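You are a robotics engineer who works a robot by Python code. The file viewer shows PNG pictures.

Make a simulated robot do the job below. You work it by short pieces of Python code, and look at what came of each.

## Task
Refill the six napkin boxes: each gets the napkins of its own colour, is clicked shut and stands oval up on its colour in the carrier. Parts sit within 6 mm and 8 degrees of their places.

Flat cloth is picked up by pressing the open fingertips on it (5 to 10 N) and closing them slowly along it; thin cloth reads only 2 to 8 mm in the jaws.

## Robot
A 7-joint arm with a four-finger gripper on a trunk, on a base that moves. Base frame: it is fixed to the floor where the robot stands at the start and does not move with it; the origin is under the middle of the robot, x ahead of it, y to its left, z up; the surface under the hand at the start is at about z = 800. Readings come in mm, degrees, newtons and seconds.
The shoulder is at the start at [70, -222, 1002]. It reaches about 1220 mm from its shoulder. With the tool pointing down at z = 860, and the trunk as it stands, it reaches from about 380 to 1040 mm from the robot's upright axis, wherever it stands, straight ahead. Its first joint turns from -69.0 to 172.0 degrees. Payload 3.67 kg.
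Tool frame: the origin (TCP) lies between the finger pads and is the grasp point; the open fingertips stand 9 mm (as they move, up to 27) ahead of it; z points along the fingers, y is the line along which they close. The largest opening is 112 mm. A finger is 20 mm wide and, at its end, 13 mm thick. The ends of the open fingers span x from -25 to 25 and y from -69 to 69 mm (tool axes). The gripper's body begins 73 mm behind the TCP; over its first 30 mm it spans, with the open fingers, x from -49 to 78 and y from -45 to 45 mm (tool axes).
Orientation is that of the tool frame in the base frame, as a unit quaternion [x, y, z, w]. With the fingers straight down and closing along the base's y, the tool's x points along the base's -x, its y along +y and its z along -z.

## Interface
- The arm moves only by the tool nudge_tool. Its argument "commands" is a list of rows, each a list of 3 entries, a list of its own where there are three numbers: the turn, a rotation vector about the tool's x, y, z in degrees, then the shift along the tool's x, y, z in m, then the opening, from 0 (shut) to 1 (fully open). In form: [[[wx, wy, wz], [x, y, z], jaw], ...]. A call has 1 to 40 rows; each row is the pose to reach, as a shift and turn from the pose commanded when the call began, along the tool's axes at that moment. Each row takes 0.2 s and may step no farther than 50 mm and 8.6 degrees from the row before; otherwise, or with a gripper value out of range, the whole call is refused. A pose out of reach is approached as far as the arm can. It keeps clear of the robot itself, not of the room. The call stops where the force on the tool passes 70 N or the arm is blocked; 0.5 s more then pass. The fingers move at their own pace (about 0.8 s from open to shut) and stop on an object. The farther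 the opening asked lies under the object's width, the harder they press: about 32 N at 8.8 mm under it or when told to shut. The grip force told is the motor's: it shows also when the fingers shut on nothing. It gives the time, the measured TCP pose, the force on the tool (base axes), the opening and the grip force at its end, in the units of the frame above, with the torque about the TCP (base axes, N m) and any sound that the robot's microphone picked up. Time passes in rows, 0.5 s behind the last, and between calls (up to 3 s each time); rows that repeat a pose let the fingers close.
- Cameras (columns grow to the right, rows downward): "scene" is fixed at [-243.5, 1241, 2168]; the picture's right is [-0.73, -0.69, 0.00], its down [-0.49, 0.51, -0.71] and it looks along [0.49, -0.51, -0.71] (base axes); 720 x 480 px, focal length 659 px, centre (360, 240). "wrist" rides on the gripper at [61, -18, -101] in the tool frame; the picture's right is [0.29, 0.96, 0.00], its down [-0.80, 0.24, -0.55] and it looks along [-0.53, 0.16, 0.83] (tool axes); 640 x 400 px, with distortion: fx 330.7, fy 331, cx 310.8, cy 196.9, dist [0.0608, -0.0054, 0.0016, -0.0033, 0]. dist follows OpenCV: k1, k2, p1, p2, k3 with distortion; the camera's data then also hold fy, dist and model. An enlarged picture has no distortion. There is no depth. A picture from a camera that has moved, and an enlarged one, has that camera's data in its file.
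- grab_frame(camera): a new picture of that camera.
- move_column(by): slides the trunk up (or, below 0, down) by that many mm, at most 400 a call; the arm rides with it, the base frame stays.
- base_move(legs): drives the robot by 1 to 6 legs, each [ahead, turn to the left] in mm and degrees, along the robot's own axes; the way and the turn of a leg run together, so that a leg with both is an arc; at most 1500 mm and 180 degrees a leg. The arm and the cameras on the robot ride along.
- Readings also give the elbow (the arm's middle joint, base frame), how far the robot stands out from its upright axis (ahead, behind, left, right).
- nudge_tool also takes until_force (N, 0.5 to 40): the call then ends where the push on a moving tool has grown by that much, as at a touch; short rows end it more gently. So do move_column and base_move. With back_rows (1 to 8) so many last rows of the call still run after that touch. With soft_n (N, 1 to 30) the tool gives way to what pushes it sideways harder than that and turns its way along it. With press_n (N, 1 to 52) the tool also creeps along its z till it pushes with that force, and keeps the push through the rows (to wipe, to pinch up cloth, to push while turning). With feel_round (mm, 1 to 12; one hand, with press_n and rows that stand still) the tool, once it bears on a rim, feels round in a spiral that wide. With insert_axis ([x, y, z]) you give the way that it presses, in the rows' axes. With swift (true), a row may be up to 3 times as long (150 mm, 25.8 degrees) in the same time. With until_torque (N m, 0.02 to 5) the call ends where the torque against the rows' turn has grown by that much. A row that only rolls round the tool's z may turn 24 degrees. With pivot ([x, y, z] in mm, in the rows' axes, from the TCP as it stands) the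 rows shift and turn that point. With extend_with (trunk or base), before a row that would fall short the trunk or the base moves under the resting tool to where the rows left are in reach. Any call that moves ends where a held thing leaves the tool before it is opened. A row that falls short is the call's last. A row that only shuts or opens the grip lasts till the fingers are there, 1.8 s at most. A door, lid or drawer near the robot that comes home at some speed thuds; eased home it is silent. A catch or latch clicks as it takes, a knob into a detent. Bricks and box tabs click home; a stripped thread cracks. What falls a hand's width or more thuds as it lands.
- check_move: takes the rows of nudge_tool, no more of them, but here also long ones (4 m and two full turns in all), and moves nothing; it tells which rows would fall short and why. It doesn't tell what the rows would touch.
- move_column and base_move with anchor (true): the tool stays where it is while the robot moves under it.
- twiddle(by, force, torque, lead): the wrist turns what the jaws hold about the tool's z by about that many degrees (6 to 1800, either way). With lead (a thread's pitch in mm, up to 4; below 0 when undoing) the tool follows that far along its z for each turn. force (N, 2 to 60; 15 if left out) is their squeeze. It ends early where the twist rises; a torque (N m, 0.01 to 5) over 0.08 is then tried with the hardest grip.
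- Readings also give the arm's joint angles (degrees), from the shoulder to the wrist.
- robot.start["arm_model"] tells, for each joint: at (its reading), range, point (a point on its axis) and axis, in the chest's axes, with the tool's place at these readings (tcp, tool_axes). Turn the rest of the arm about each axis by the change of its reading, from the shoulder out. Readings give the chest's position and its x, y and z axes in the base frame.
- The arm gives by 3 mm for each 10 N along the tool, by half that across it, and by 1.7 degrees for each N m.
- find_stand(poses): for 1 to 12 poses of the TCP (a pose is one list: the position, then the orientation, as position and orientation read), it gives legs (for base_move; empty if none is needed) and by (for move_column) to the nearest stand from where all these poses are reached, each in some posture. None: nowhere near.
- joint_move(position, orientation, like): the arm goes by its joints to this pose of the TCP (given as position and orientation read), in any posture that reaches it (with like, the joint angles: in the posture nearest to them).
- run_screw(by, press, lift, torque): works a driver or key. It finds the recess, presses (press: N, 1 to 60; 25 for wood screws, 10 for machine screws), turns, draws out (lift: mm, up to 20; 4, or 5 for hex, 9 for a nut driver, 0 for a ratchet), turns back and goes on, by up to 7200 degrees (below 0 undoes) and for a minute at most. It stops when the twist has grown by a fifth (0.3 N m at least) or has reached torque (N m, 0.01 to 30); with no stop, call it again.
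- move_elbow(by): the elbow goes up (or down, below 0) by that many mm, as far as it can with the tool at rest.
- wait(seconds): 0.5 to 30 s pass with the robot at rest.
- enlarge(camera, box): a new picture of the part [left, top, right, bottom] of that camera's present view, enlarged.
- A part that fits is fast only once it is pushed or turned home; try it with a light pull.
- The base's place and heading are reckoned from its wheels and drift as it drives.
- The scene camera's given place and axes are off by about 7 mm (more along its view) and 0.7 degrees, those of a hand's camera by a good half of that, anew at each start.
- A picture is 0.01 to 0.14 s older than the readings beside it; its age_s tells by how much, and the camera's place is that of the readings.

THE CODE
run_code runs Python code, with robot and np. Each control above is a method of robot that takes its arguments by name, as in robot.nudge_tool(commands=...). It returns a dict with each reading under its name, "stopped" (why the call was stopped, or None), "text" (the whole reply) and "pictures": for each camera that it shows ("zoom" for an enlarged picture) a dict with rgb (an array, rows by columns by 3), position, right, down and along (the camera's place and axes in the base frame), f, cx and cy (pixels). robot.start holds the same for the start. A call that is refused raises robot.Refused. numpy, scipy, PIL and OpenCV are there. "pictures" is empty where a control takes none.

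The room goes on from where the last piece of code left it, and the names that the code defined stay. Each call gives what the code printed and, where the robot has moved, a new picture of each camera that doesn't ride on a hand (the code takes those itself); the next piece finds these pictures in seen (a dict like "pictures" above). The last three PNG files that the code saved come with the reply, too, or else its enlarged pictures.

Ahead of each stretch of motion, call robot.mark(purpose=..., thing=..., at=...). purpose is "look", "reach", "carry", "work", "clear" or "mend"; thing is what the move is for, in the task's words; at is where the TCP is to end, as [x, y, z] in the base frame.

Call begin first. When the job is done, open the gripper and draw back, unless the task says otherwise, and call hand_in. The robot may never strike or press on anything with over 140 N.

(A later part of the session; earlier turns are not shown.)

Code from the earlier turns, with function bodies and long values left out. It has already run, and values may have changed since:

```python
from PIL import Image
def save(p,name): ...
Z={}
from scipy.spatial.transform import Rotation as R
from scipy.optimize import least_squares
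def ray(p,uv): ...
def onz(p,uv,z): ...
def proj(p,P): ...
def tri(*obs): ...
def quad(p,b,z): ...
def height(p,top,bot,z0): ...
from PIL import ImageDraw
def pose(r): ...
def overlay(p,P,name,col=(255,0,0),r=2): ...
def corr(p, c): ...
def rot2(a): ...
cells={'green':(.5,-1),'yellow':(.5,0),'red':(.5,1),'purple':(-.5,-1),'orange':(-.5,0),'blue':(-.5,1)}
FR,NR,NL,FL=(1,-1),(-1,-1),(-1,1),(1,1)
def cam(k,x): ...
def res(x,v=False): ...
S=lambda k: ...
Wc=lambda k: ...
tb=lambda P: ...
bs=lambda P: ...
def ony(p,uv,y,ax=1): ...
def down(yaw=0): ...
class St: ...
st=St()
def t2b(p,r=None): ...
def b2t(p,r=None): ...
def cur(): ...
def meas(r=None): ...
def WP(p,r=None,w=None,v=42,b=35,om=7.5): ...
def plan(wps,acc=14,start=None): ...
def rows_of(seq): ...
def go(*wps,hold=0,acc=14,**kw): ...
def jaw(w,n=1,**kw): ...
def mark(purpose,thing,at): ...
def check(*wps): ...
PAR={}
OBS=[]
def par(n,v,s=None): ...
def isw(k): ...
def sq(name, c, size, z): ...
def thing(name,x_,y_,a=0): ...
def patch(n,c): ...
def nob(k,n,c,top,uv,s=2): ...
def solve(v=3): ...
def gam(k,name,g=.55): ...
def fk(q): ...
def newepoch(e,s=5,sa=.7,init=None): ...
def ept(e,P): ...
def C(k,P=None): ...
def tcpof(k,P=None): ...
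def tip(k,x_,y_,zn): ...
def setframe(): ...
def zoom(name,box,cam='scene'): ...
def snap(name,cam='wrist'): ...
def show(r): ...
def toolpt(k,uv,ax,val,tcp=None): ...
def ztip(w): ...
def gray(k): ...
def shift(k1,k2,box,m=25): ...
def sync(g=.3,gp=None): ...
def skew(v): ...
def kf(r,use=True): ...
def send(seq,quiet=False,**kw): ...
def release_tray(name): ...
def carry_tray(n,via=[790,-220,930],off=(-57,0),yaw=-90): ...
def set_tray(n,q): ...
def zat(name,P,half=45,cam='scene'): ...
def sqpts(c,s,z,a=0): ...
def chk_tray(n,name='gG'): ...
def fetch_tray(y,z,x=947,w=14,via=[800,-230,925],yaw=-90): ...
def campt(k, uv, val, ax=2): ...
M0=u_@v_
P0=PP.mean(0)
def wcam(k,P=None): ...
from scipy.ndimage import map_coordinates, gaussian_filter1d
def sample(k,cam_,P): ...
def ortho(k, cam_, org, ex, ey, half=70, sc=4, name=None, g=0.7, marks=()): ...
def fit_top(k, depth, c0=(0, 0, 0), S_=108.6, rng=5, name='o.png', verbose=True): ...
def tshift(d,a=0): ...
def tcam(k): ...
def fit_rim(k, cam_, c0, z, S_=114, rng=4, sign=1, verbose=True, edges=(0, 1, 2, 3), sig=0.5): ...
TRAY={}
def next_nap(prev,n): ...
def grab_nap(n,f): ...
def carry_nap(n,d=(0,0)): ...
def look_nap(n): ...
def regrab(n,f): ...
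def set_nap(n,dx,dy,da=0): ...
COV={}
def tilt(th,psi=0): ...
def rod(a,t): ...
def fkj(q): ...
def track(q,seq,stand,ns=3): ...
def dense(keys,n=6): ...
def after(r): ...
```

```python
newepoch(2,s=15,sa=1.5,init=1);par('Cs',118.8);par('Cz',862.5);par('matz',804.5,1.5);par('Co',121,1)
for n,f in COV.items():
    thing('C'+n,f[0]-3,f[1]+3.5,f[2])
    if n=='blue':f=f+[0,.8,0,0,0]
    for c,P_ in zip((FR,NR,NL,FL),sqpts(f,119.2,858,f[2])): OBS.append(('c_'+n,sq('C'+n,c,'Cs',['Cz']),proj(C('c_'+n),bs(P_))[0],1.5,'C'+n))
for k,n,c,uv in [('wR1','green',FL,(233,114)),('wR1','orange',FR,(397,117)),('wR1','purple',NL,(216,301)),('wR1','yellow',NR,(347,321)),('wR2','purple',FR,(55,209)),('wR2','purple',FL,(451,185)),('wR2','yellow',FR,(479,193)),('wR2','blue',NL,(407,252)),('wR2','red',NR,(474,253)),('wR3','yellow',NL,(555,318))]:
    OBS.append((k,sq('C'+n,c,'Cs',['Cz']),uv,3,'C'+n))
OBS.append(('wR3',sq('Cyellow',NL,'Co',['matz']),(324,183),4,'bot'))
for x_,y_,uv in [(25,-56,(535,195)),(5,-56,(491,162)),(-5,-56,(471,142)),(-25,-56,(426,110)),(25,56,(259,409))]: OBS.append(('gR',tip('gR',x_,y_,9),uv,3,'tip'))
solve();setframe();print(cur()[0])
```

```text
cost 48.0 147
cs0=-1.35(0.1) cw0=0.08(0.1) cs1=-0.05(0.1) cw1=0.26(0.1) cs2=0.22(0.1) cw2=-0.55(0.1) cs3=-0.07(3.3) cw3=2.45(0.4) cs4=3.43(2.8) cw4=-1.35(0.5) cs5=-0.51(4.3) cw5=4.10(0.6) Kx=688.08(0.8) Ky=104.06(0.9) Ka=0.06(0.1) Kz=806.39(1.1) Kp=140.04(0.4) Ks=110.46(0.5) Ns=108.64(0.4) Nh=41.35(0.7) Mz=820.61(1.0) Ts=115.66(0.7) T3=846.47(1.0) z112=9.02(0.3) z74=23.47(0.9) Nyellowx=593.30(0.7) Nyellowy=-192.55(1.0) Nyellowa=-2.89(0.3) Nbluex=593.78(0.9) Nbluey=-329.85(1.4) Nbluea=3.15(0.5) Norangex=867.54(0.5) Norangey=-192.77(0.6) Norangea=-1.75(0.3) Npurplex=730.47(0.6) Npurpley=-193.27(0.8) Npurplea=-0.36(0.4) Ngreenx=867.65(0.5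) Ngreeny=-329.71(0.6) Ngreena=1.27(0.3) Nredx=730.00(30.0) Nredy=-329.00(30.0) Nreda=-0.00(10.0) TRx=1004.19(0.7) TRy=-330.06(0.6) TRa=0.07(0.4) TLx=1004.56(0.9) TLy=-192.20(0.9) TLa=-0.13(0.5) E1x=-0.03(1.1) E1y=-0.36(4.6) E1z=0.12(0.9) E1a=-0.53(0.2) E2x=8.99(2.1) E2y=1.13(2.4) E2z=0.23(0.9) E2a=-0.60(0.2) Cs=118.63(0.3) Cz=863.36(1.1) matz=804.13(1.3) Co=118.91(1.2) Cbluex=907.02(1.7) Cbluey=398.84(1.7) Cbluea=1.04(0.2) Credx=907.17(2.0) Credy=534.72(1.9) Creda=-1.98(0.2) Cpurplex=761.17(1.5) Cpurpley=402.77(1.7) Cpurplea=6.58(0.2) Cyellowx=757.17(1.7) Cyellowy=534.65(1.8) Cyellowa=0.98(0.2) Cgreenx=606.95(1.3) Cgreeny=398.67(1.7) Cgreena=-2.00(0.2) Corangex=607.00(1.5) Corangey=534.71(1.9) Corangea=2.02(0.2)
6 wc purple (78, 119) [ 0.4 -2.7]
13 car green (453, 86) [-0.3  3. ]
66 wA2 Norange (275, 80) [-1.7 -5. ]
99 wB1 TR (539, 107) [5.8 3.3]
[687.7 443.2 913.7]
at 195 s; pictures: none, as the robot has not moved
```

```python
SO=121.;HC=59.;WT=2.4;MAT=804.3;RIM=MAT+HC
COV={n:np.array([PAR['C%sx'%n],PAR['C%sy'%n],PAR['C%sa'%n]]) for n in COV}
def boxpts(lo,hi,d=6):
    g=[np.linspace(a,b,max(2,int((b-a)/d)+1)) for a,b in zip(lo,hi)];P=np.stack(np.meshgrid(*g,indexing='ij'),-1).reshape(-1,3)
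    return P[((P==np.array(lo,float))|(P==np.array(hi,float))).any(1)]
def handpts(w):
    zt=ztip(w);H={}
    f=[]
    for s in(1,-1):
        for xa,xb in((-25,-5),(5,25)): f.append(boxpts([xa,w/2,zt-49],[xb,w/2+13,zt],5)*[1,s,1])
        k=np.array([0,s*(w/2+12.5),zt-49.5]);a=np.linspace(0,2*np.pi,12,endpoint=False)
        for t in np.linspace(0,1,8):
            c=k+(np.array([0,s*27.5,-77])-k)*t
            for x_ in(-26,-13,0,13,26): f.append(c+np.c_[np.full(12,x_),8.5*np.cos(a),8.5*np.sin(a)])
    H['finger']=np.vstack(f);H['body']=boxpts([-49,-45,-175],[40,45,-73],10)
    H['camera']=P0+boxpts([-18,-18,-28],[18,18,3],6)@M0
    u=np.random.RandomState(0).randn(150,3);H['wrist']=u/np.linalg.norm(u,axis=1)[:,None]*55+[0,0,-221]
    return H
# cover frame: origin in the middle of the closed face outside, z out of that face, y along the oval
CB=[([-SO/2,-SO/2,-HC],[-SO/2+WT,SO/2,0]),([SO/2-WT,-SO/2,-HC],[SO/2,SO/2,0]),([-SO/2,-SO/2,-HC],[SO/2,-SO/2+WT,0]),([-SO/2,SO/2-WT,-HC],[SO/2,SO/2,0]),([-SO/2,-SO/2,-2],[-17,SO/2,0]),([17,-SO/2,-2],[SO/2,SO/2,0]),([-SO/2,-SO/2,-2],[SO/2,-28,0]),([-SO/2,28,-2],[SO/2,SO/2,0])]
CP=boxpts([-SO/2,-SO/2,-HC],[SO/2,SO/2,0],8)
RX=lambda a:R.from_euler('x',a,degrees=True);RZ=lambda a:R.from_euler('z',a,degrees=True)
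CPOSE={n:(np.array([c[0],c[1],MAT]),RZ(c[2]+(90 if n=='purple' else 0))*RX(180)) for n,c in COV.items()}
def obstacles(skip=None):
    I=R.identity();O=[('table',np.zeros(3),I,[505,-395,770],[1105,610,804.3]),('carrier',np.zeros(3),I,[547,-107,800],[829,315,819]),('sheet',np.array([883,0,800.]),R.from_euler('y',30,degrees=True),[0,-110,0],[6,300,300]),('wall',np.zeros(3),I,[1108,-900,0],[1200,1500,2500]),('shelf',np.zeros(3),I,[865,-300,1330],[1110,615,1450])]
    for n in cells: O.append(('nap '+n,np.r_[TRAY[n][:2],0],I,[-55,-55,808],[55,55,850.5]))
    for n,(p,r_) in CPOSE.items():
        if n!=skip:
            for lo,hi in CB:O.append(('cover '+n,p,r_,lo,hi))
    return O
def clear(seq,held=None,lim=12):
    O=obstacles(held[0] if held else None);best={}
    for i,(p,r_,w) in enumerate(seq):
        H={k:p+r_.apply(v) for k,v in handpts(w).items()}
        if held:H['held']=p+r_.apply(held[1]+held[2].apply(CP))
        for nm,o,q,lo,hi in O:
            lo,hi=np.array(lo,float),np.array(hi,float)
            for k,P_ in H.items():
                d=np.abs(q.inv().apply(P_-o)-(lo+hi)/2)-(hi-lo)/2;d=(np.linalg.norm(np.maximum(d,0),axis=1)+np.minimum(d.max(1),0)).min()
                if d<lim and d<best.get((k,nm),(99,))[0]:best[(k,nm)]=(round(d,1),i+1)
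    print('rows',len(seq),'; '.join('%s-%s %.1f@%d'%(k[0],k[1],*v) for k,v in best.items()) or 'clear')
def inhand(n,tcp=None):
    p,r_=tcp or cur();return n,r_.inv().apply(CPOSE[n][0]-p),r_.inv()*CPOSE[n][1]
def tcp_for(h,cp,cr): r_=cr*h[2].inv();return cp-r_.apply(h[1]),r_
def grasp_a(n):
    psi=COV[n][2]+(90 if n=='purple' else 0)
    return np.r_[COV[n][:2],RIM+6]+RZ(psi).apply([-59.3,10,0]),tilt(-45,psi)
SIDE=(np.array([607,398,MAT+SO/2]),RX(270))
pa,ra=grasp_a('green')
wa=[WP(pa+[0,12,65],ra,16,b=30),WP(pa+[0,0,40],v=20)]
s=plan(wa);clear(s);s2=plan([WP(pa,v=10)],start=s[-1]);clear(s2)
h=inhand('green',(pa,ra));pe,re=tcp_for(h,*SIDE);print(pe,(re*down(-90).inv()).as_euler('xyz',degrees=True))
def path_a(pa,ra,pe,re,top=75): return [WP(pa+[0,0,top],ra,v=22,b=30),WP(pe+[0,0,top],re,b=30),WP(pe+[0,0,12],v=15)]
s3=plan(path_a(pa,ra,pe,re),start=(pa,ra,2));clear(s3,h)
check(*wa,WP(pa),*path_a(pa,ra,pe,re))
```

```text
rows 15 finger-cover green 11.5@15
rows 5 finger-cover green 6.8@5
[547.7 333.  874.8] [45.  0.  0.]
rows 19 held-table 8.8@1; held-cover orange 10.8@3
every row is in reach
at 195 s; pictures: scene
```

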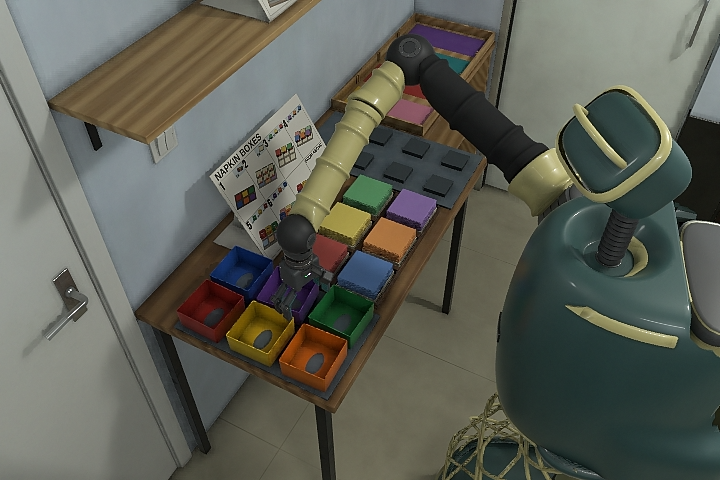

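```python
mark('reach','green cover',pa)
go(*wa)
snap('wS');zat('gS',pa+[20,20,20],half=70);
def drawcover(k,cp,cr,name=None,cam_=None):
    cam_=cam_ or tcam(k);im=Image.fromarray((255*(np.asarray(Z[k]['rgb'])/255.)**.7).astype(np.uint8));d=ImageDraw.Draw(im)
    c=np.array([[i*SO/2,j*SO/2,0] for i,j in(FR,NR,NL,FL)]);L=[]
    for i in range(4): L+=[(c[i],c[(i+1)%4]),(c[i]-[0,0,HC],c[(i+1)%4]-[0,0,HC]),(c[i],c[i]-[0,0,HC])]
    P_=np.vstack([np.linspace(a,b,16) for a,b in L]+[[[19*np.cos(t),33*np.sin(t),0] for t in np.linspace(0,2*np.pi,40)]]);P_=cp+cr.apply(P_)
    P_=P_[(P_-cam_['position'])@cam_['along']>20]
    for u,v in proj(cam_,P_):
        if abs(u)<2000 and abs(v)<2000:d.ellipse([u-1,v-1,u+1,v+1],fill=(255,255,255))
    im.save((name or k)+'.png')
drawcover('wS',*CPOSE['green'])
```

```text
t 198.4 p [548.6 410.3 909.2] rpy [  0.  -45.2 -91.9] F [ 0.1 -0.   0.1] M [-0.01, 0.0, 0.02] w 16.2 g 0.1 q [119, 10, 42, 119, 114, 84, 13]
at 198 s; pictures: scene, gS.png, wS.png
```

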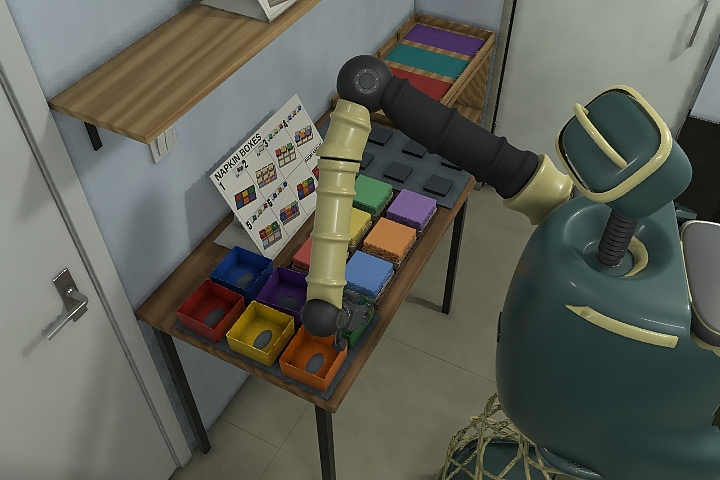

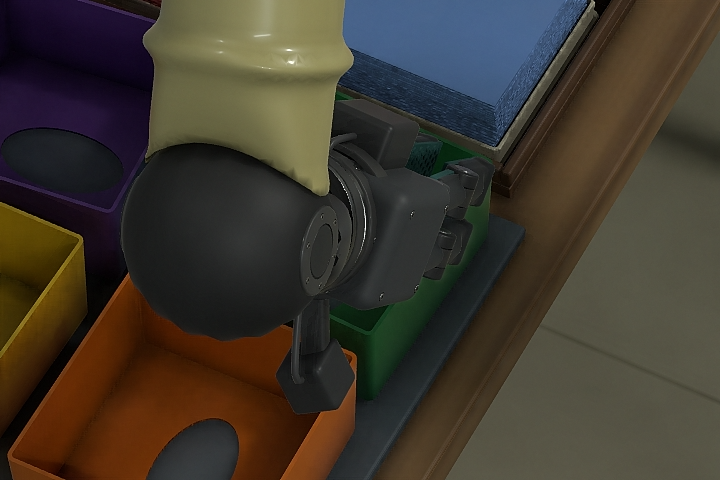

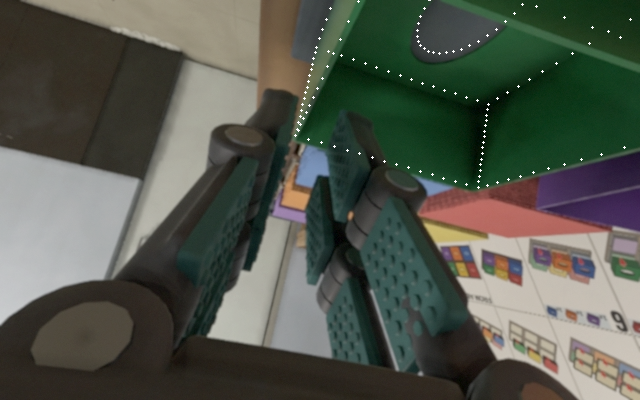

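```python
go(WP(pa,v=12))
assert np.linalg.norm(st.last['force'])<3
jaw(0)
mark('carry','green cover',pe)
go(*path_a(pa,ra,pe,re))
snap('wT');zat('gT',[607,370,870],half=60)
cp,cr=meas()[0]+meas()[1].apply(h[1]),meas()[1]*h[2];drawcover('wT',cp,cr);drawcover('gT',cp,cr)
```

```text
t 199.5 p [548.7 411.6 871.1] rpy [ -0.2 -45.2 -91.9] F [-0.4  0.1  0.3] M [-0.03, 0.01, 0.0] w 16.2 g 0.0 q [115, 8, 40, 118, 112, 82, 14] 
t 200.0 p [548.7 410.5 871.2] rpy [  0.3 -45.2 -92. ] F [-0.   0.3  1.7] M [-0.06, -0.17, 0.0] w 2.0 g 27.4 q [115, 8, 40, 118, 112, 82, 14] ['mean force: [0.01, -0.51, 1.04]']
t 204.4 p [547.5 333.6 885.9] rpy [ -0.   45.1 -90.2] F [ 0.5 -1.  -0.8] M [-0.03, 0.02, 0.02] w 2.0 g 27.1 q [116, 75, 37, 138, 91, 23, -24]
at 204 s; pictures: scene, wT.png, gT.png
```

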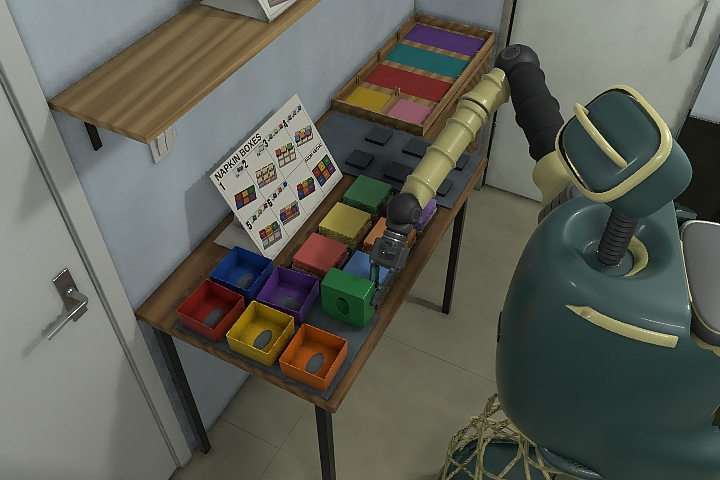

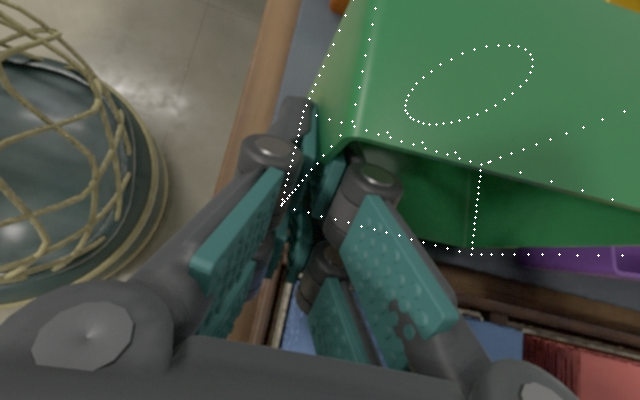

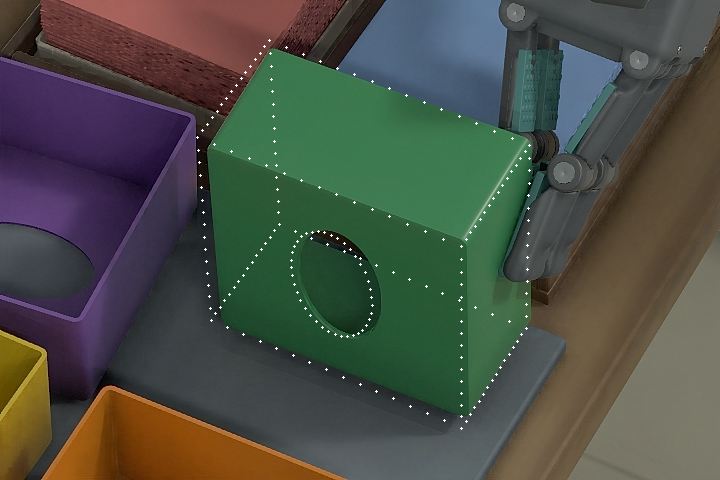

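```python
r=go(WP(pe-[0,0,8],v=4),until_force=3)
zat('gT',[607,370,870],half=60);print(cur()[0])
def grasp_b(cp,cr,D=15,dz=0):
    # cover on its side -> TCP between the oval's edge and the near wall
    n_=cr.apply([0,0,1]);psi=np.degrees(np.arctan2(-n_[0],n_[1]))
    return cp+RZ(psi).apply([-38.8,36.8-D,dz]),tilt(-45,psi)
pb,rb=grasp_b(*SIDE);CPOSE['green']=SIDE
def path_ab(pb,rb):
    p,r_=cur()
    return [WP(p+[0,-38,38],r_,16,v=18,b=20),WP([p[0]+5,p[1]-15,985],tilt(25),30,b=35),WP([pb[0],pb[1]+10,985],tilt(-22),60,b=35),WP(pb+[0,48,48],rb,b=20),WP(pb+[0,24,24],v=14)]
s=plan(path_ab(pb,rb),start=(*cur(),16));clear(s);clear(plan([WP(pb,v=6)],start=s[-1]))
```

```text
t 205.9 p [547.1 332.4 877.3] rpy [  0.1  45.2 -90. ] F [0.2 0.3 1.4] M [0.02, -0.04, 0.03] w 2.0 g 27.9 q [115, 74, 36, 138, 90, 22, -24] ['stopped in row 5: the force on the tool changed by as much as was asked; the commanded pose now lies on the ro']
[547.6 333.  877.3]
rows 18 finger-cover green 5.0@4
rows 7 finger-cover green 8.2@3; camera-cover orange 11.6@7
at 206 s; pictures: scene, gT.png
```

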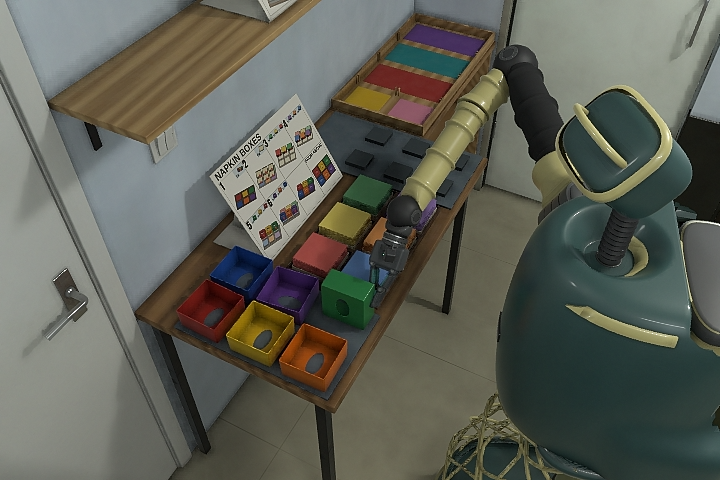

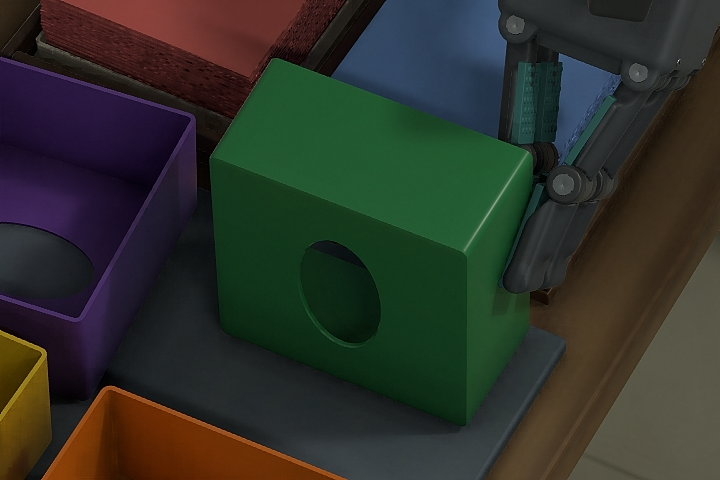

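```python
def path_ab(pb,rb):
    p,r_=cur()
    return [WP(p+[0,-40,40],r_,16,v=18,b=15),WP([p[0],p[1]-20,985],tilt(25),26,b=35),WP([pb[0],pb[1]+10,985],tilt(-22),60,b=35),WP(pb+[0,48,48],rb,b=20),WP(pb+[0,24,24],v=14)]
mark('clear','green cover',cur()[0]+[0,-40,40]);jaw(16)
pb=pb+[-1,0,1]
mark('reach','green cover',pb)
go(*path_ab(pb,rb))
snap('wU');drawcover('wU',*SIDE,name='wU2');zat('gU',[607,390,870],half=60);
```

```text
t 206.4 p [546.8 332.8 876.9] rpy [  0.1  45.2 -90. ] F [ 0.7  0.1 -0.8] M [0.0, 0.01, 0.02] w 16.2 g 0.0 q [115, 74, 36, 138, 90, 22, -24] ['mean force: [0.16, 0.41, 0.64]']
t 210.6 p [566.1 443.4 890.3] rpy [  0.2 -44.9 -90.1] F [ 0.5 -0.5  0.1] M [-0.01, 0.0, -0.04] w 58.9 g 0.1 q [117, 6, 41, 114, 114, 84, 10]
at 211 s; pictures: scene, wU.png, wU2.png, gU.png
```

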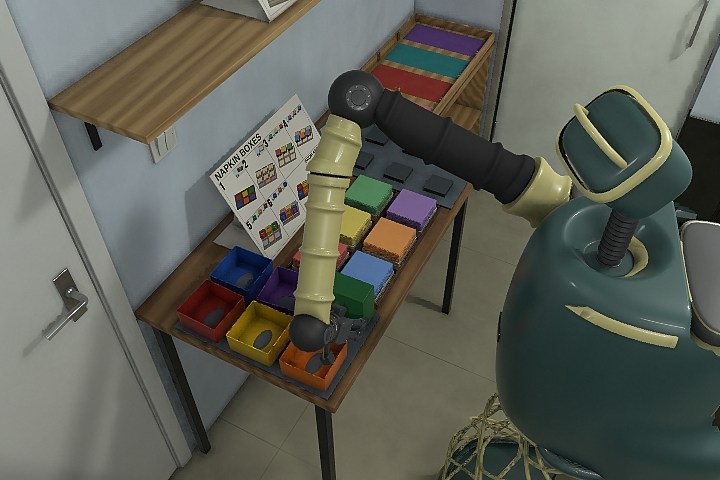

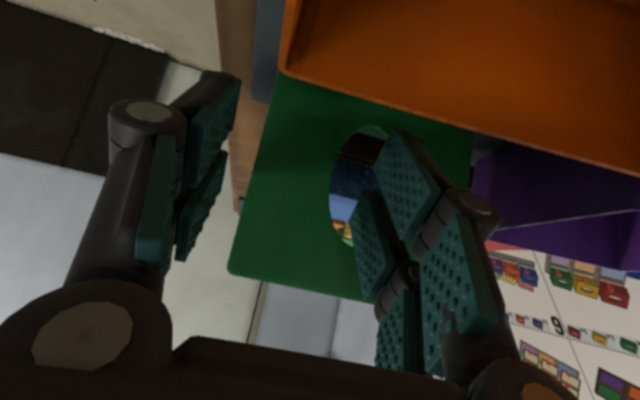

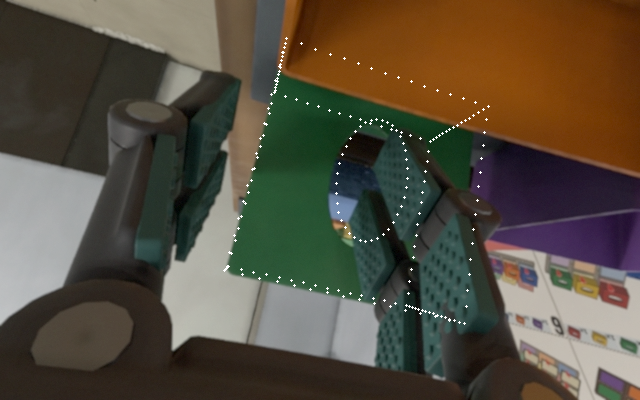

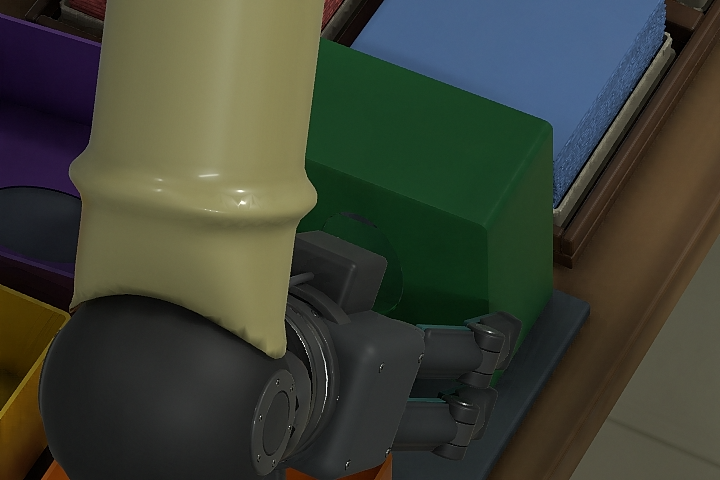

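```python
def cedges(names,S_,H_,a_=19,b_=33):
    h_=S_/2;E={};t=np.linspace(-1,1,24)*(h_-7);o=np.ones_like(t)
    for nm,z in(('p',0),('r',-H_)):
        E[nm+'+x']=np.c_[h_*o,t,z*o];E[nm+'-x']=np.c_[-h_*o,t,z*o];E[nm+'+y']=np.c_[t,h_*o,z*o];E[nm+'-y']=np.c_[t,-h_*o,z*o]
    u=np.linspace(0,2*np.pi,48);E['oval']=np.c_[a_*np.cos(u),b_*np.sin(u),0*u]
    return [E[n] for n in names]
GEO=np.array([SO,HC,19,33.])
def edge_pts(k,cam_,P_,r):
    uv=proj(cam_,P_);tg=np.gradient(uv,axis=0);tg/=np.linalg.norm(tg,axis=1)[:,None];n=np.c_[-tg[:,1],tg[:,0]]
    im=np.sqrt(np.asarray(Z[k]['rgb']).astype(float))*16;t=np.arange(-r,r+.01,.25);out=[]
    for i in range(len(uv)):
        q=uv[i]+t[:,None]*n[i]
        if q[:,0].min()<2 or q[:,1].min()<2 or q[:,0].max()>im.shape[1]-3 or q[:,1].max()>im.shape[0]-3:continue
        v=np.mean([np.stack([map_coordinates(im[:,:,c],[q[:,1]+s*tg[i,1],q[:,0]+s*tg[i,0]],order=1) for c in range(3)],1) for s in(-2,-1,0,1,2)],0)
        d=np.linalg.norm(gaussian_filter1d(v,3.5,axis=0,order=1),axis=1);j=d[2:-2].argmax()+2
        if d[j]>.6:out.append((i,q[j],n[i]))
    return out
def fit_cover(views,cp,cr,geo=False,sp=(5,5,5),sa=(3,3,3),rs=(12,6,3),off=None,verbose=True):
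    # views: (picture, camera, edge names)
    x_=np.r_[np.zeros(6),GEO,np.zeros(3)]
    def model(x_,names,sh=0): return [cp+x_[:3]+sh*x_[10:13]+(R.from_rotvec(np.radians(x_[3:6]))*cr).apply(e) for e in cedges(names,*x_[6:10])]
    for r_ in rs:
        M=[[edge_pts(k,c,P_,r_) for P_ in model(x_,names,k==off)] for k,c,names in views]
        def f(x_):
            out=[]
            for (k,c,names),ms in zip(views,M):
                for P_,m in zip(model(x_,names,k==off),ms):
                    uv=proj(c,P_);out+=[(uv[i]-q)@n for i,q,n in m]
            return np.r_[out,x_[:3]/sp*.5,x_[3:6]/sa*.5,(x_[6:10]-GEO)*(.1 if geo else 100),x_[10:13]*.3]
        s=least_squares(f,x_,loss='soft_l1' if r_==rs[0] else 'cauchy',f_scale=.7);x_=s.x
    if verbose:print('cover fit d',np.round(x_[:3],2).tolist(),'rot',np.round(x_[3:6],2).tolist(),'geo',np.round(x_[6:10],2).tolist(),'off',x_[10:13],'inl',int((abs(s.fun[:-13])<1).sum()),'/',len(s.fun)-13)
    return cp+x_[:3],R.from_rotvec(np.radians(x_[3:6]))*cr,x_[6:10]
print(SIDE[1].as_matrix().round())
cp,cr,g_=fit_cover([('gT',tcam('gT'),['p+x','p-x','p+y','p-y','oval','r-y','r-x'])],SIDE[0]+[-2,0,0],SIDE[1],geo=True,sp=(5,5,.5),sa=(.3,.3,3))
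GEO=g_;SO,HC=g_[:2];drawcover('gT',cp,cr,'a')
cp2,cr2,_=fit_cover([('wU',tcam('wU'),['p+x','p-x','p-y','oval'])],cp,cr,sa=(.3,.3,1),rs=(7,4,3));drawcover('wU',cp2,cr2,'b');print(cp,cp2)
```

```text
[[ 1.  0.  0.]
 [ 0. -0.  1.]
 [ 0. -1. -0.]]
cover fit d [1.4, -4.33, 0.02] rot [0.41, 0.08, 1.75] geo [117.15, 59.26, 18.89, 34.06] off [0. 0. 0.] inl 159 / 192
cover fit d [-1.39, -0.15, 2.66] rot [-0.26, 0.11, 1.19] geo [117.15, 59.26, 18.89, 34.06] off [0. 0. 0.] inl 78 / 101
[606.4 393.7 864.8] [605.  393.5 867.5]
at 211 s; pictures: a.png, b.png
```

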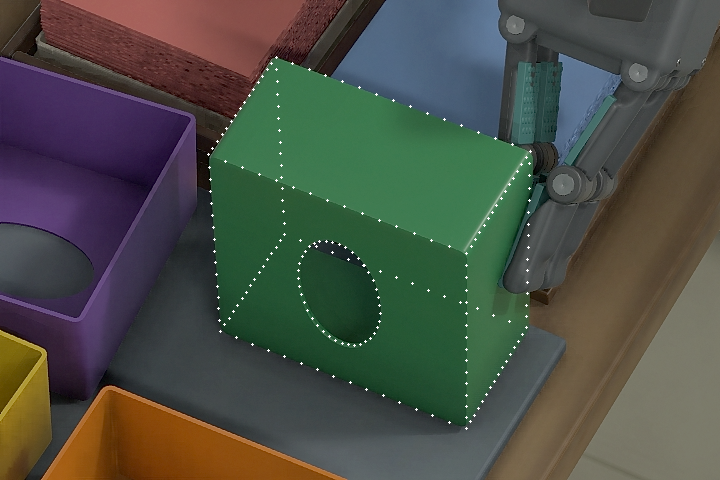

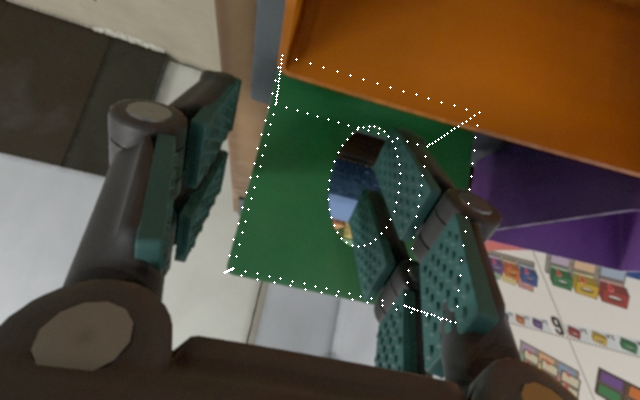

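```python
SO=121.
def cedges(names,S_,H_,a_=19,b_=34):
    E={};o=np.ones(24)
    for nm,z,h_ in(('p',0,S_/2),('r',-H_,SO/2)):
        t=np.linspace(-1,1,24)*(h_-7)
        E[nm+'+x']=np.c_[h_*o,t,z*o];E[nm+'-x']=np.c_[-h_*o,t,z*o];E[nm+'+y']=np.c_[t,h_*o,z*o];E[nm+'-y']=np.c_[t,-h_*o,z*o]
    u=np.linspace(0,2*np.pi,48);E['oval']=np.c_[a_*np.cos(u),b_*np.sin(u),0*u]
    t=np.linspace(.08,.92,14)[:,None]
    for nm,(i,j) in dict(FR=FR,NR=NR,NL=NL,FL=FL).items(): E['v'+nm]=np.array([i*(S_/2-1),j*(S_/2-1),0])*(1-t)+np.array([i*(SO/2-1),j*(SO/2-1),-H_])*t
    return [E[n] for n in names]
def drawcover(k,cp,cr,name=None,cam_=None,names=('p+x','p-x','p+y','p-y','r+x','r-x','r+y','r-y','oval')):
    cam_=cam_ or tcam(k);im=Image.fromarray((255*(np.asarray(Z[k]['rgb'])/255.)**.7).astype(np.uint8));d=ImageDraw.Draw(im)
    P_=cp+cr.apply(np.vstack([e[::2] for e in cedges(names,*GEO)]));P_=P_[(P_-cam_['position'])@cam_['along']>20]
    for u,v in proj(cam_,P_):
        if abs(u)<2000 and abs(v)<2000:d.ellipse([u-1,v-1,u+1,v+1],fill=(255,255,255))
    im.save((name or k)+'.png')
cp,cr,g_=fit_cover([('gT',tcam('gT'),['p+x','p-x','p+y','p-y','oval','r-y','r-x'])],cp,cr,geo=True,sp=(5,5,1),sa=(2,1,3),rs=(8,5,3))
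GEO=g_;HC=g_[1];drawcover('gT',cp,cr,'a');print(cp,(cr*SIDE[1].inv()).as_euler('xyz',degrees=True))
cp2,cr2,_=fit_cover([('wU',tcam('wU'),['p+x','p-x','p-y','oval']),('gU',tcam('gU'),['p-y','r-y','r-x'])],cp,cr,sa=(2,1,2),rs=(7,4,3),off='gU');drawcover('wU',cp2,cr2,'b');drawcover('gU',cp2,cr2,'c');print(cp2,(cr2*SIDE[1].inv()).as_euler('xyz',degrees=True),cur()[0],meas()[0])
```

```text
cover fit d [0.12, -0.17, -0.21] rot [0.04, -0.05, 0.11] geo [117.05, 57.76, 18.91, 33.97] off [0. 0. 0.] inl 165 / 192
[606.5 393.5 864.6] [0.4 0.  1.9]
cover fit d [-1.48, -0.92, 2.89] rot [-1.48, 0.14, -0.21] geo [117.05, 57.76, 18.91, 33.97] off [-0.   6.1 -0.5] inl 140 / 172
[605.  392.6 867.5] [-1.   0.2  1.6] [567.  443.7 889.9] [566.1 443.4 890.3]
at 211 s; pictures: a.png, b.png, c.png
```

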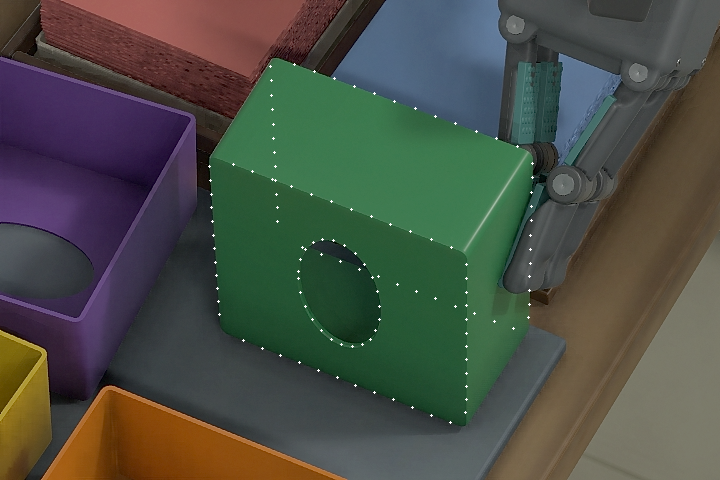

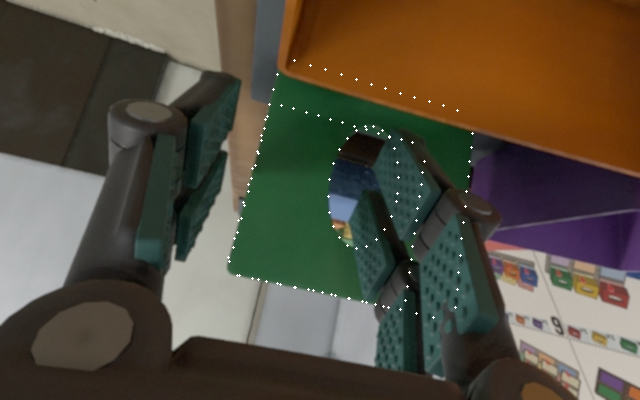

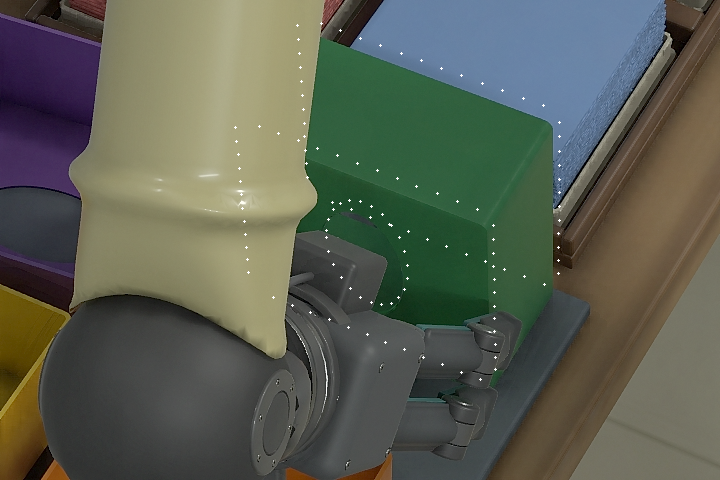

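```python
p_,q_=tcpof('gT')
for t,uv in [((26,-13.5,-24),(565,184)),((26,27.5,-77),(515,23)),((26,-27.5,-77),(637,73))]: print(proj(C('gT'),p_+q_.apply(t))[0]-uv)
p_,q_=tcpof('gH')
print([np.round(proj(tcam('gT'),np.array([547,333,900])+d)[0]-proj(tcam('gT'),[547,333,900])[0],2).tolist() for d in np.eye(3)])
for k,obs in [('gD',[((26,51,-27.4),(194,216)),((26,-51,-27.4),(381,272)),((26,27.5,-77),(233,141)),((26,-27.5,-77),(335,173))])]:
    p_,q_=tcpof(k)
    for t,uv in obs: print(k,proj(C(k),p_+q_.apply(t))[0]-uv)
zoom('wU1',[210,60,510,320],'wrist');gam('wU1','a.png',.5)
cp3,cr3,_=fit_cover([('wU1',tcam('wU1'),['p+x','p-x','p-y','oval'])],cp2,cr2,sa=(1,1,2),rs=(9,5,3));drawcover('wU1',cp3,cr3,'b');print(cp3)
```

```text
[-1.5  0.3]
[2.3 4.5]
[0.8 1.8]
[[-2.16, -0.87], [-1.1, 1.67], [0.03, -1.54]]
gD [-4.8 -1.1]
gD [-6.6  1.3]
gD [-4.6  0. ]
gD [-5.1 -0.7]
cover fit d [-0.01, 0.95, 0.14] rot [-0.31, 0.0, -0.27] geo [117.05, 57.76, 18.91, 33.97] off [0. 0. 0.] inl 77 / 104
[605.  393.5 867.6]
at 211 s; pictures: wU1.png, a.png, b.png
```

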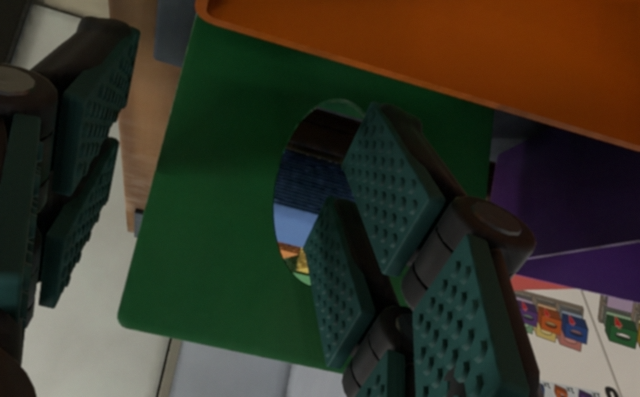

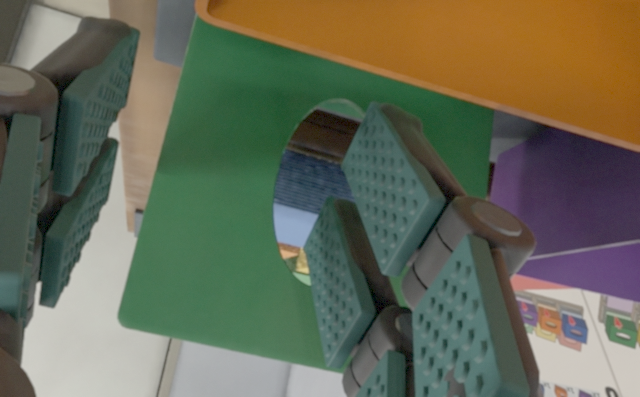

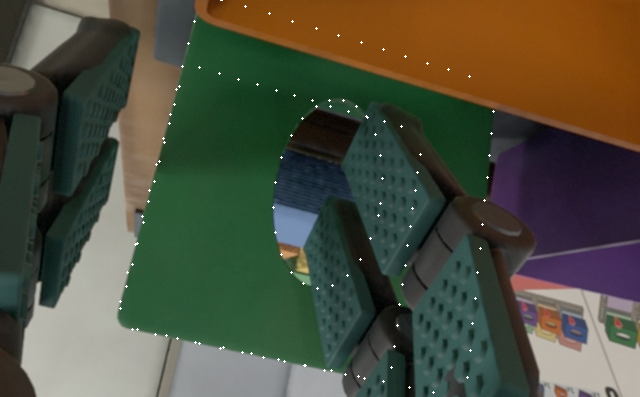

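```python
c=sqpts(COV['orange'],121,862.5,COV['orange'][2]);print(c)
P_=np.vstack([np.linspace(c[0],c[1],12),np.linspace(c[1],c[2],24)[:10]])
c=sqpts(COV['purple'],121,862.5,COV['purple'][2]);P_=np.vstack([P_,np.linspace(c[0],c[1],12),np.linspace(c[1],c[2],12)])
gam('wU1','a.png',.5);im=Image.open('a.png');d=ImageDraw.Draw(im)
for u,v in proj(tcam('wU1'),P_): d.ellipse([u-1,v-1,u+1,v+1],fill=(255,255,255))
im.save('a.png')
zat('gU2',[560,460,900],half=36);p_,q_=tcpof('gU2');w_=58.9
pts=[(x_,-(w_/2+y_),z_) for x_ in(-25,-5,5,25) for y_,z_ in((0,ztip(w_)),(12.5,ztip(w_)-49.5))]+[(x_,-27.5,-77) for x_ in(-26,26)]
gam('gU2','b.png',.5);im=Image.open('b.png');d=ImageDraw.Draw(im)
for u,v in proj(C('gU2'),p_+q_.apply(pts)): d.ellipse([u-2,v-2,u+2,v+2],fill=(255,0,0))
im.save('b.png')
```

```text
[[669.6 476.4 862.5]
 [548.7 472.1 862.5]
 [544.4 593.  862.5]
 [665.3 597.3 862.5]]
at 211 s; pictures: a.png, gU2.png, b.png
```

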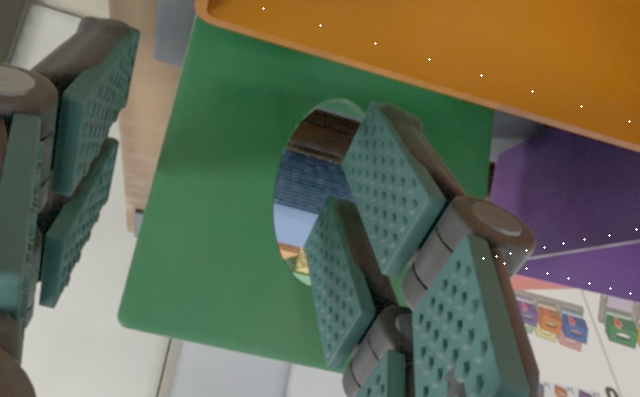

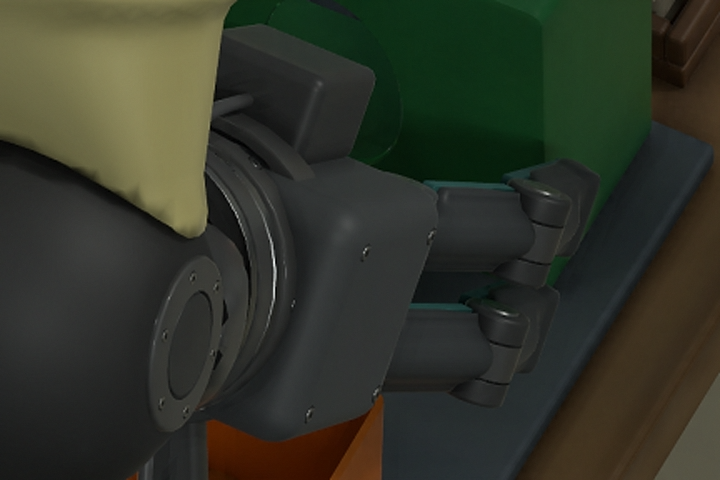

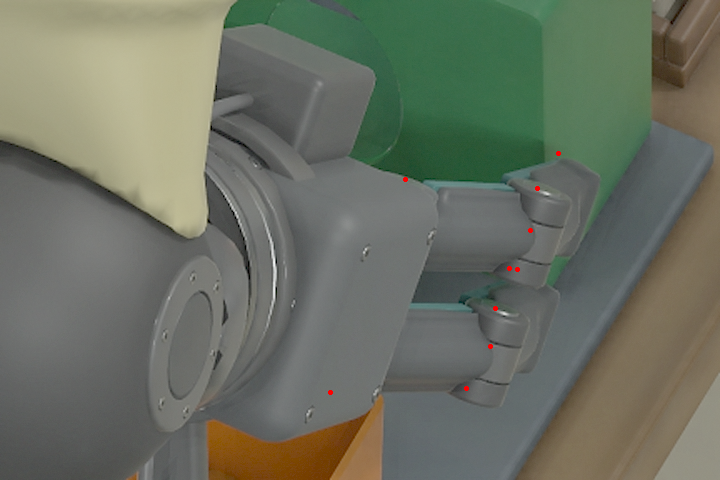

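```python
pb=np.array([567.3,418,867.6]);rb=tilt(-45,-.3)
mark('reach','green cover',pb)
go(WP(pb,rb,v=6))
zoom('wV1',[170,60,510,340],'wrist');gam('wV1','a.png',.5);zat('gV',[580,400,880],half=45);gam('gV','gV.png',.6)
cp4,cr4,_=fit_cover([('wV1',tcam('wV1'),['p+x','p-x','p-y','oval'])],cp3,cr3,sa=(1,1,2),rs=(12,6,3));drawcover('wV1',cp4,cr4,'b');print(cp4)
```

```text
t 212.4 p [567.9 417.3 868.9] rpy [  0.1 -45.  -90.6] F [0.2 0.2 0. ] M [-0.02, 0.04, -0.01] w 58.9 g 0.1 q [115, 8, 40, 116, 112, 82, 11] 
cover fit d [-0.26, -0.23, -1.41] rot [0.02, -0.07, 0.6] geo [117.05, 57.76, 18.91, 33.97] off [0. 0. 0.] inl 63 / 81
[604.8 393.3 866.2]
at 212 s; pictures: scene, a.png, gV.png, b.png
```

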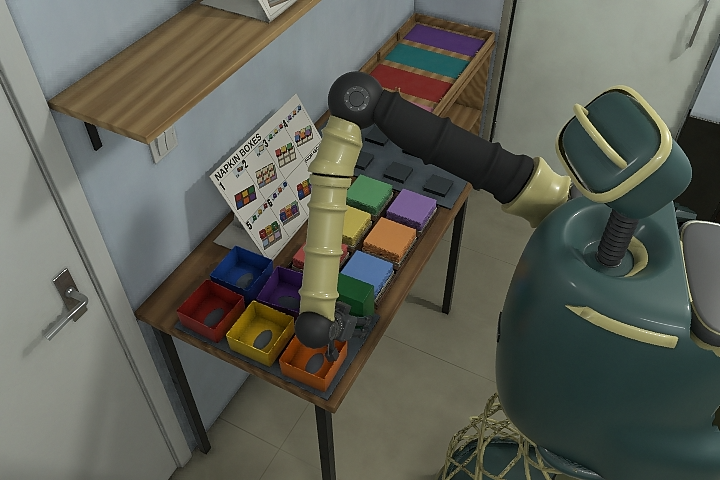

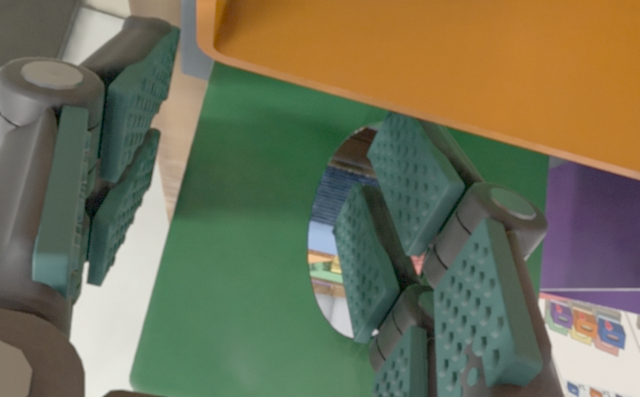

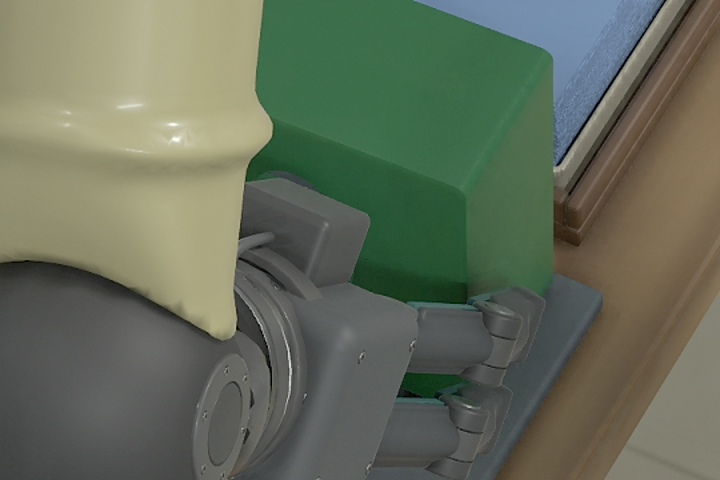

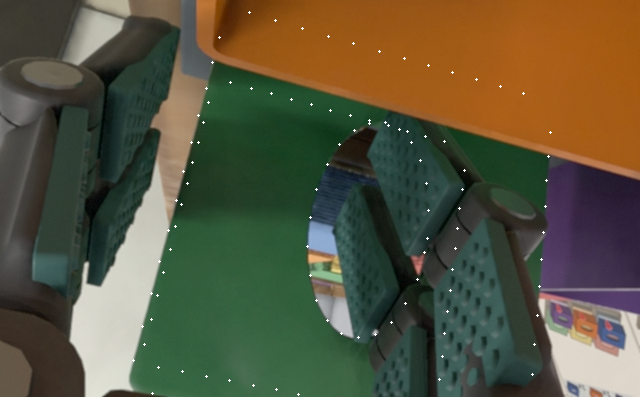

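```python
go(WP(pb+[-.5,-3,-1],v=4),quiet=True)
jaw(34)
zoom('wV1',[170,60,510,340],'wrist');gam('wV1','a.png',.5);zat('gV',[580,400,880],half=45);gam('gV','gV.png',.6)
cp4,cr4,_=fit_cover([('wV1',tcam('wV1'),['p+x','p-x','p-y','oval'])],cp4,cr4,sa=(1,1,2),rs=(12,6,3));drawcover('wV1',cp4,cr4,'b');print(cp4)
```

```text
t 214.0 p [566.2 416.1 865.9] rpy [ -0.  -44.9 -90.4] F [-0.5 -0.4  1. ] M [0.0, 0.08, -0.05] w 41.5 g 24.7 q [115, 8, 39, 116, 111, 82, 12] ['mean force: [-0.08, -0.11, -0.22]']
cover fit d [-1.13, -0.47, 0.47] rot [-0.06, -0.18, 1.13] geo [117.05, 57.76, 18.91, 33.97] off [0. 0. 0.] inl 59 / 83
[603.6 392.8 866.7]
at 214 s; pictures: scene, a.png, gV.png, b.png
```

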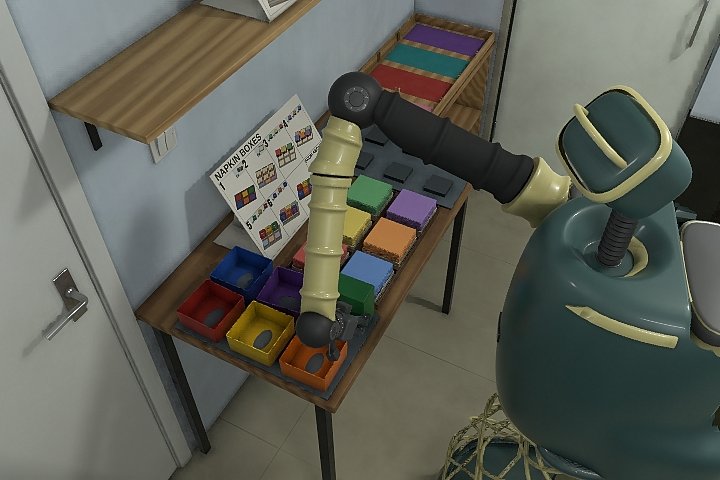

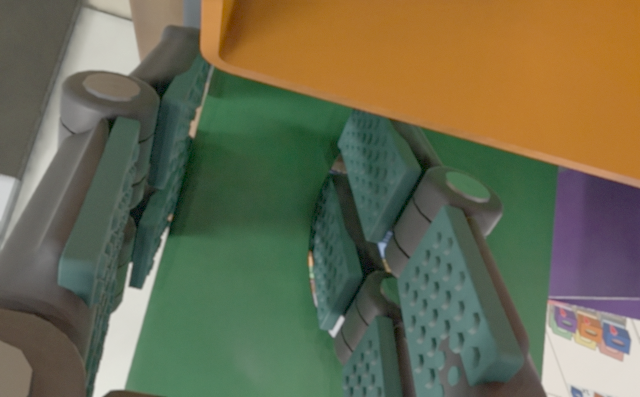

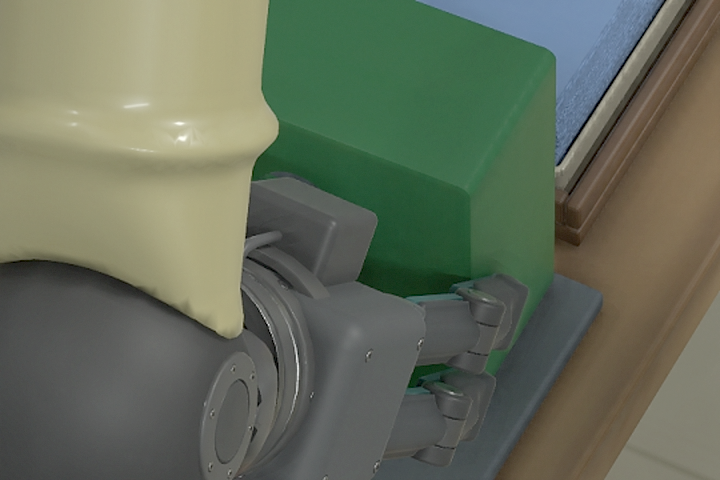

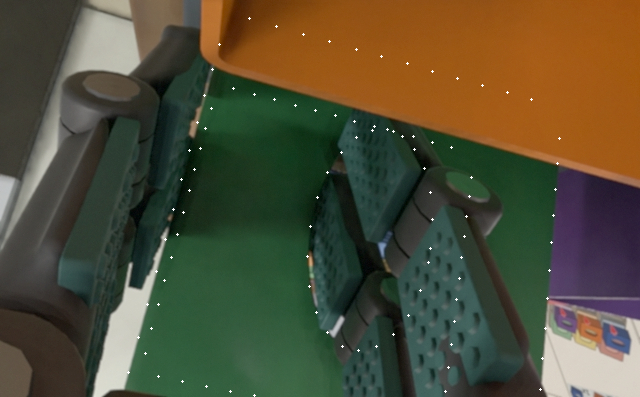

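```python
def hand_fit(k,h,names=('p+x','p-x','p-y','p+y','oval'),rs=(10,5,3)):
    # pose of the held cover in tool axes, from the wrist picture only
    p_,r_,_=fit_cover([(k,wcam(k),list(names))],h[1],h[2],sa=(3,3,3),rs=rs);drawcover(k,p_,r_,'b',cam_=wcam(k));return h[0],p_,r_
CPOSE['green']=(cp4,cr4);h=inhand('green',meas())
mark('carry','green cover',[719,-36,890])
go(WP(cur()[0]+[0,0,45],v=14))
zoom('wW',[170,0,530,340],'wrist');h=hand_fit('wW',h)
def level(h): return (h[2].inv()*tilt(45).inv()).inv().as_euler('xyz',degrees=True)
print(h[1],level(h))
```

```text
t 215.2 p [566.2 415.1 912.2] rpy [ -0.  -44.9 -90.4] F [0.2 1.5 0. ] M [0.04, 0.01, 0.02] w 41.5 g 25.2 q [119, 9, 41, 118, 114, 84, 10] 
cover fit d [2.86, -0.3, -1.96] rot [0.13, 0.36, 0.57] geo [117.05, 57.76, 18.91, 33.97] off [0. 0. 0.] inl 88 / 112
[-14.   37.3  13.7] [-1.1 -3.  -0.4]
at 215 s; pictures: scene, wW.png, b.png
```

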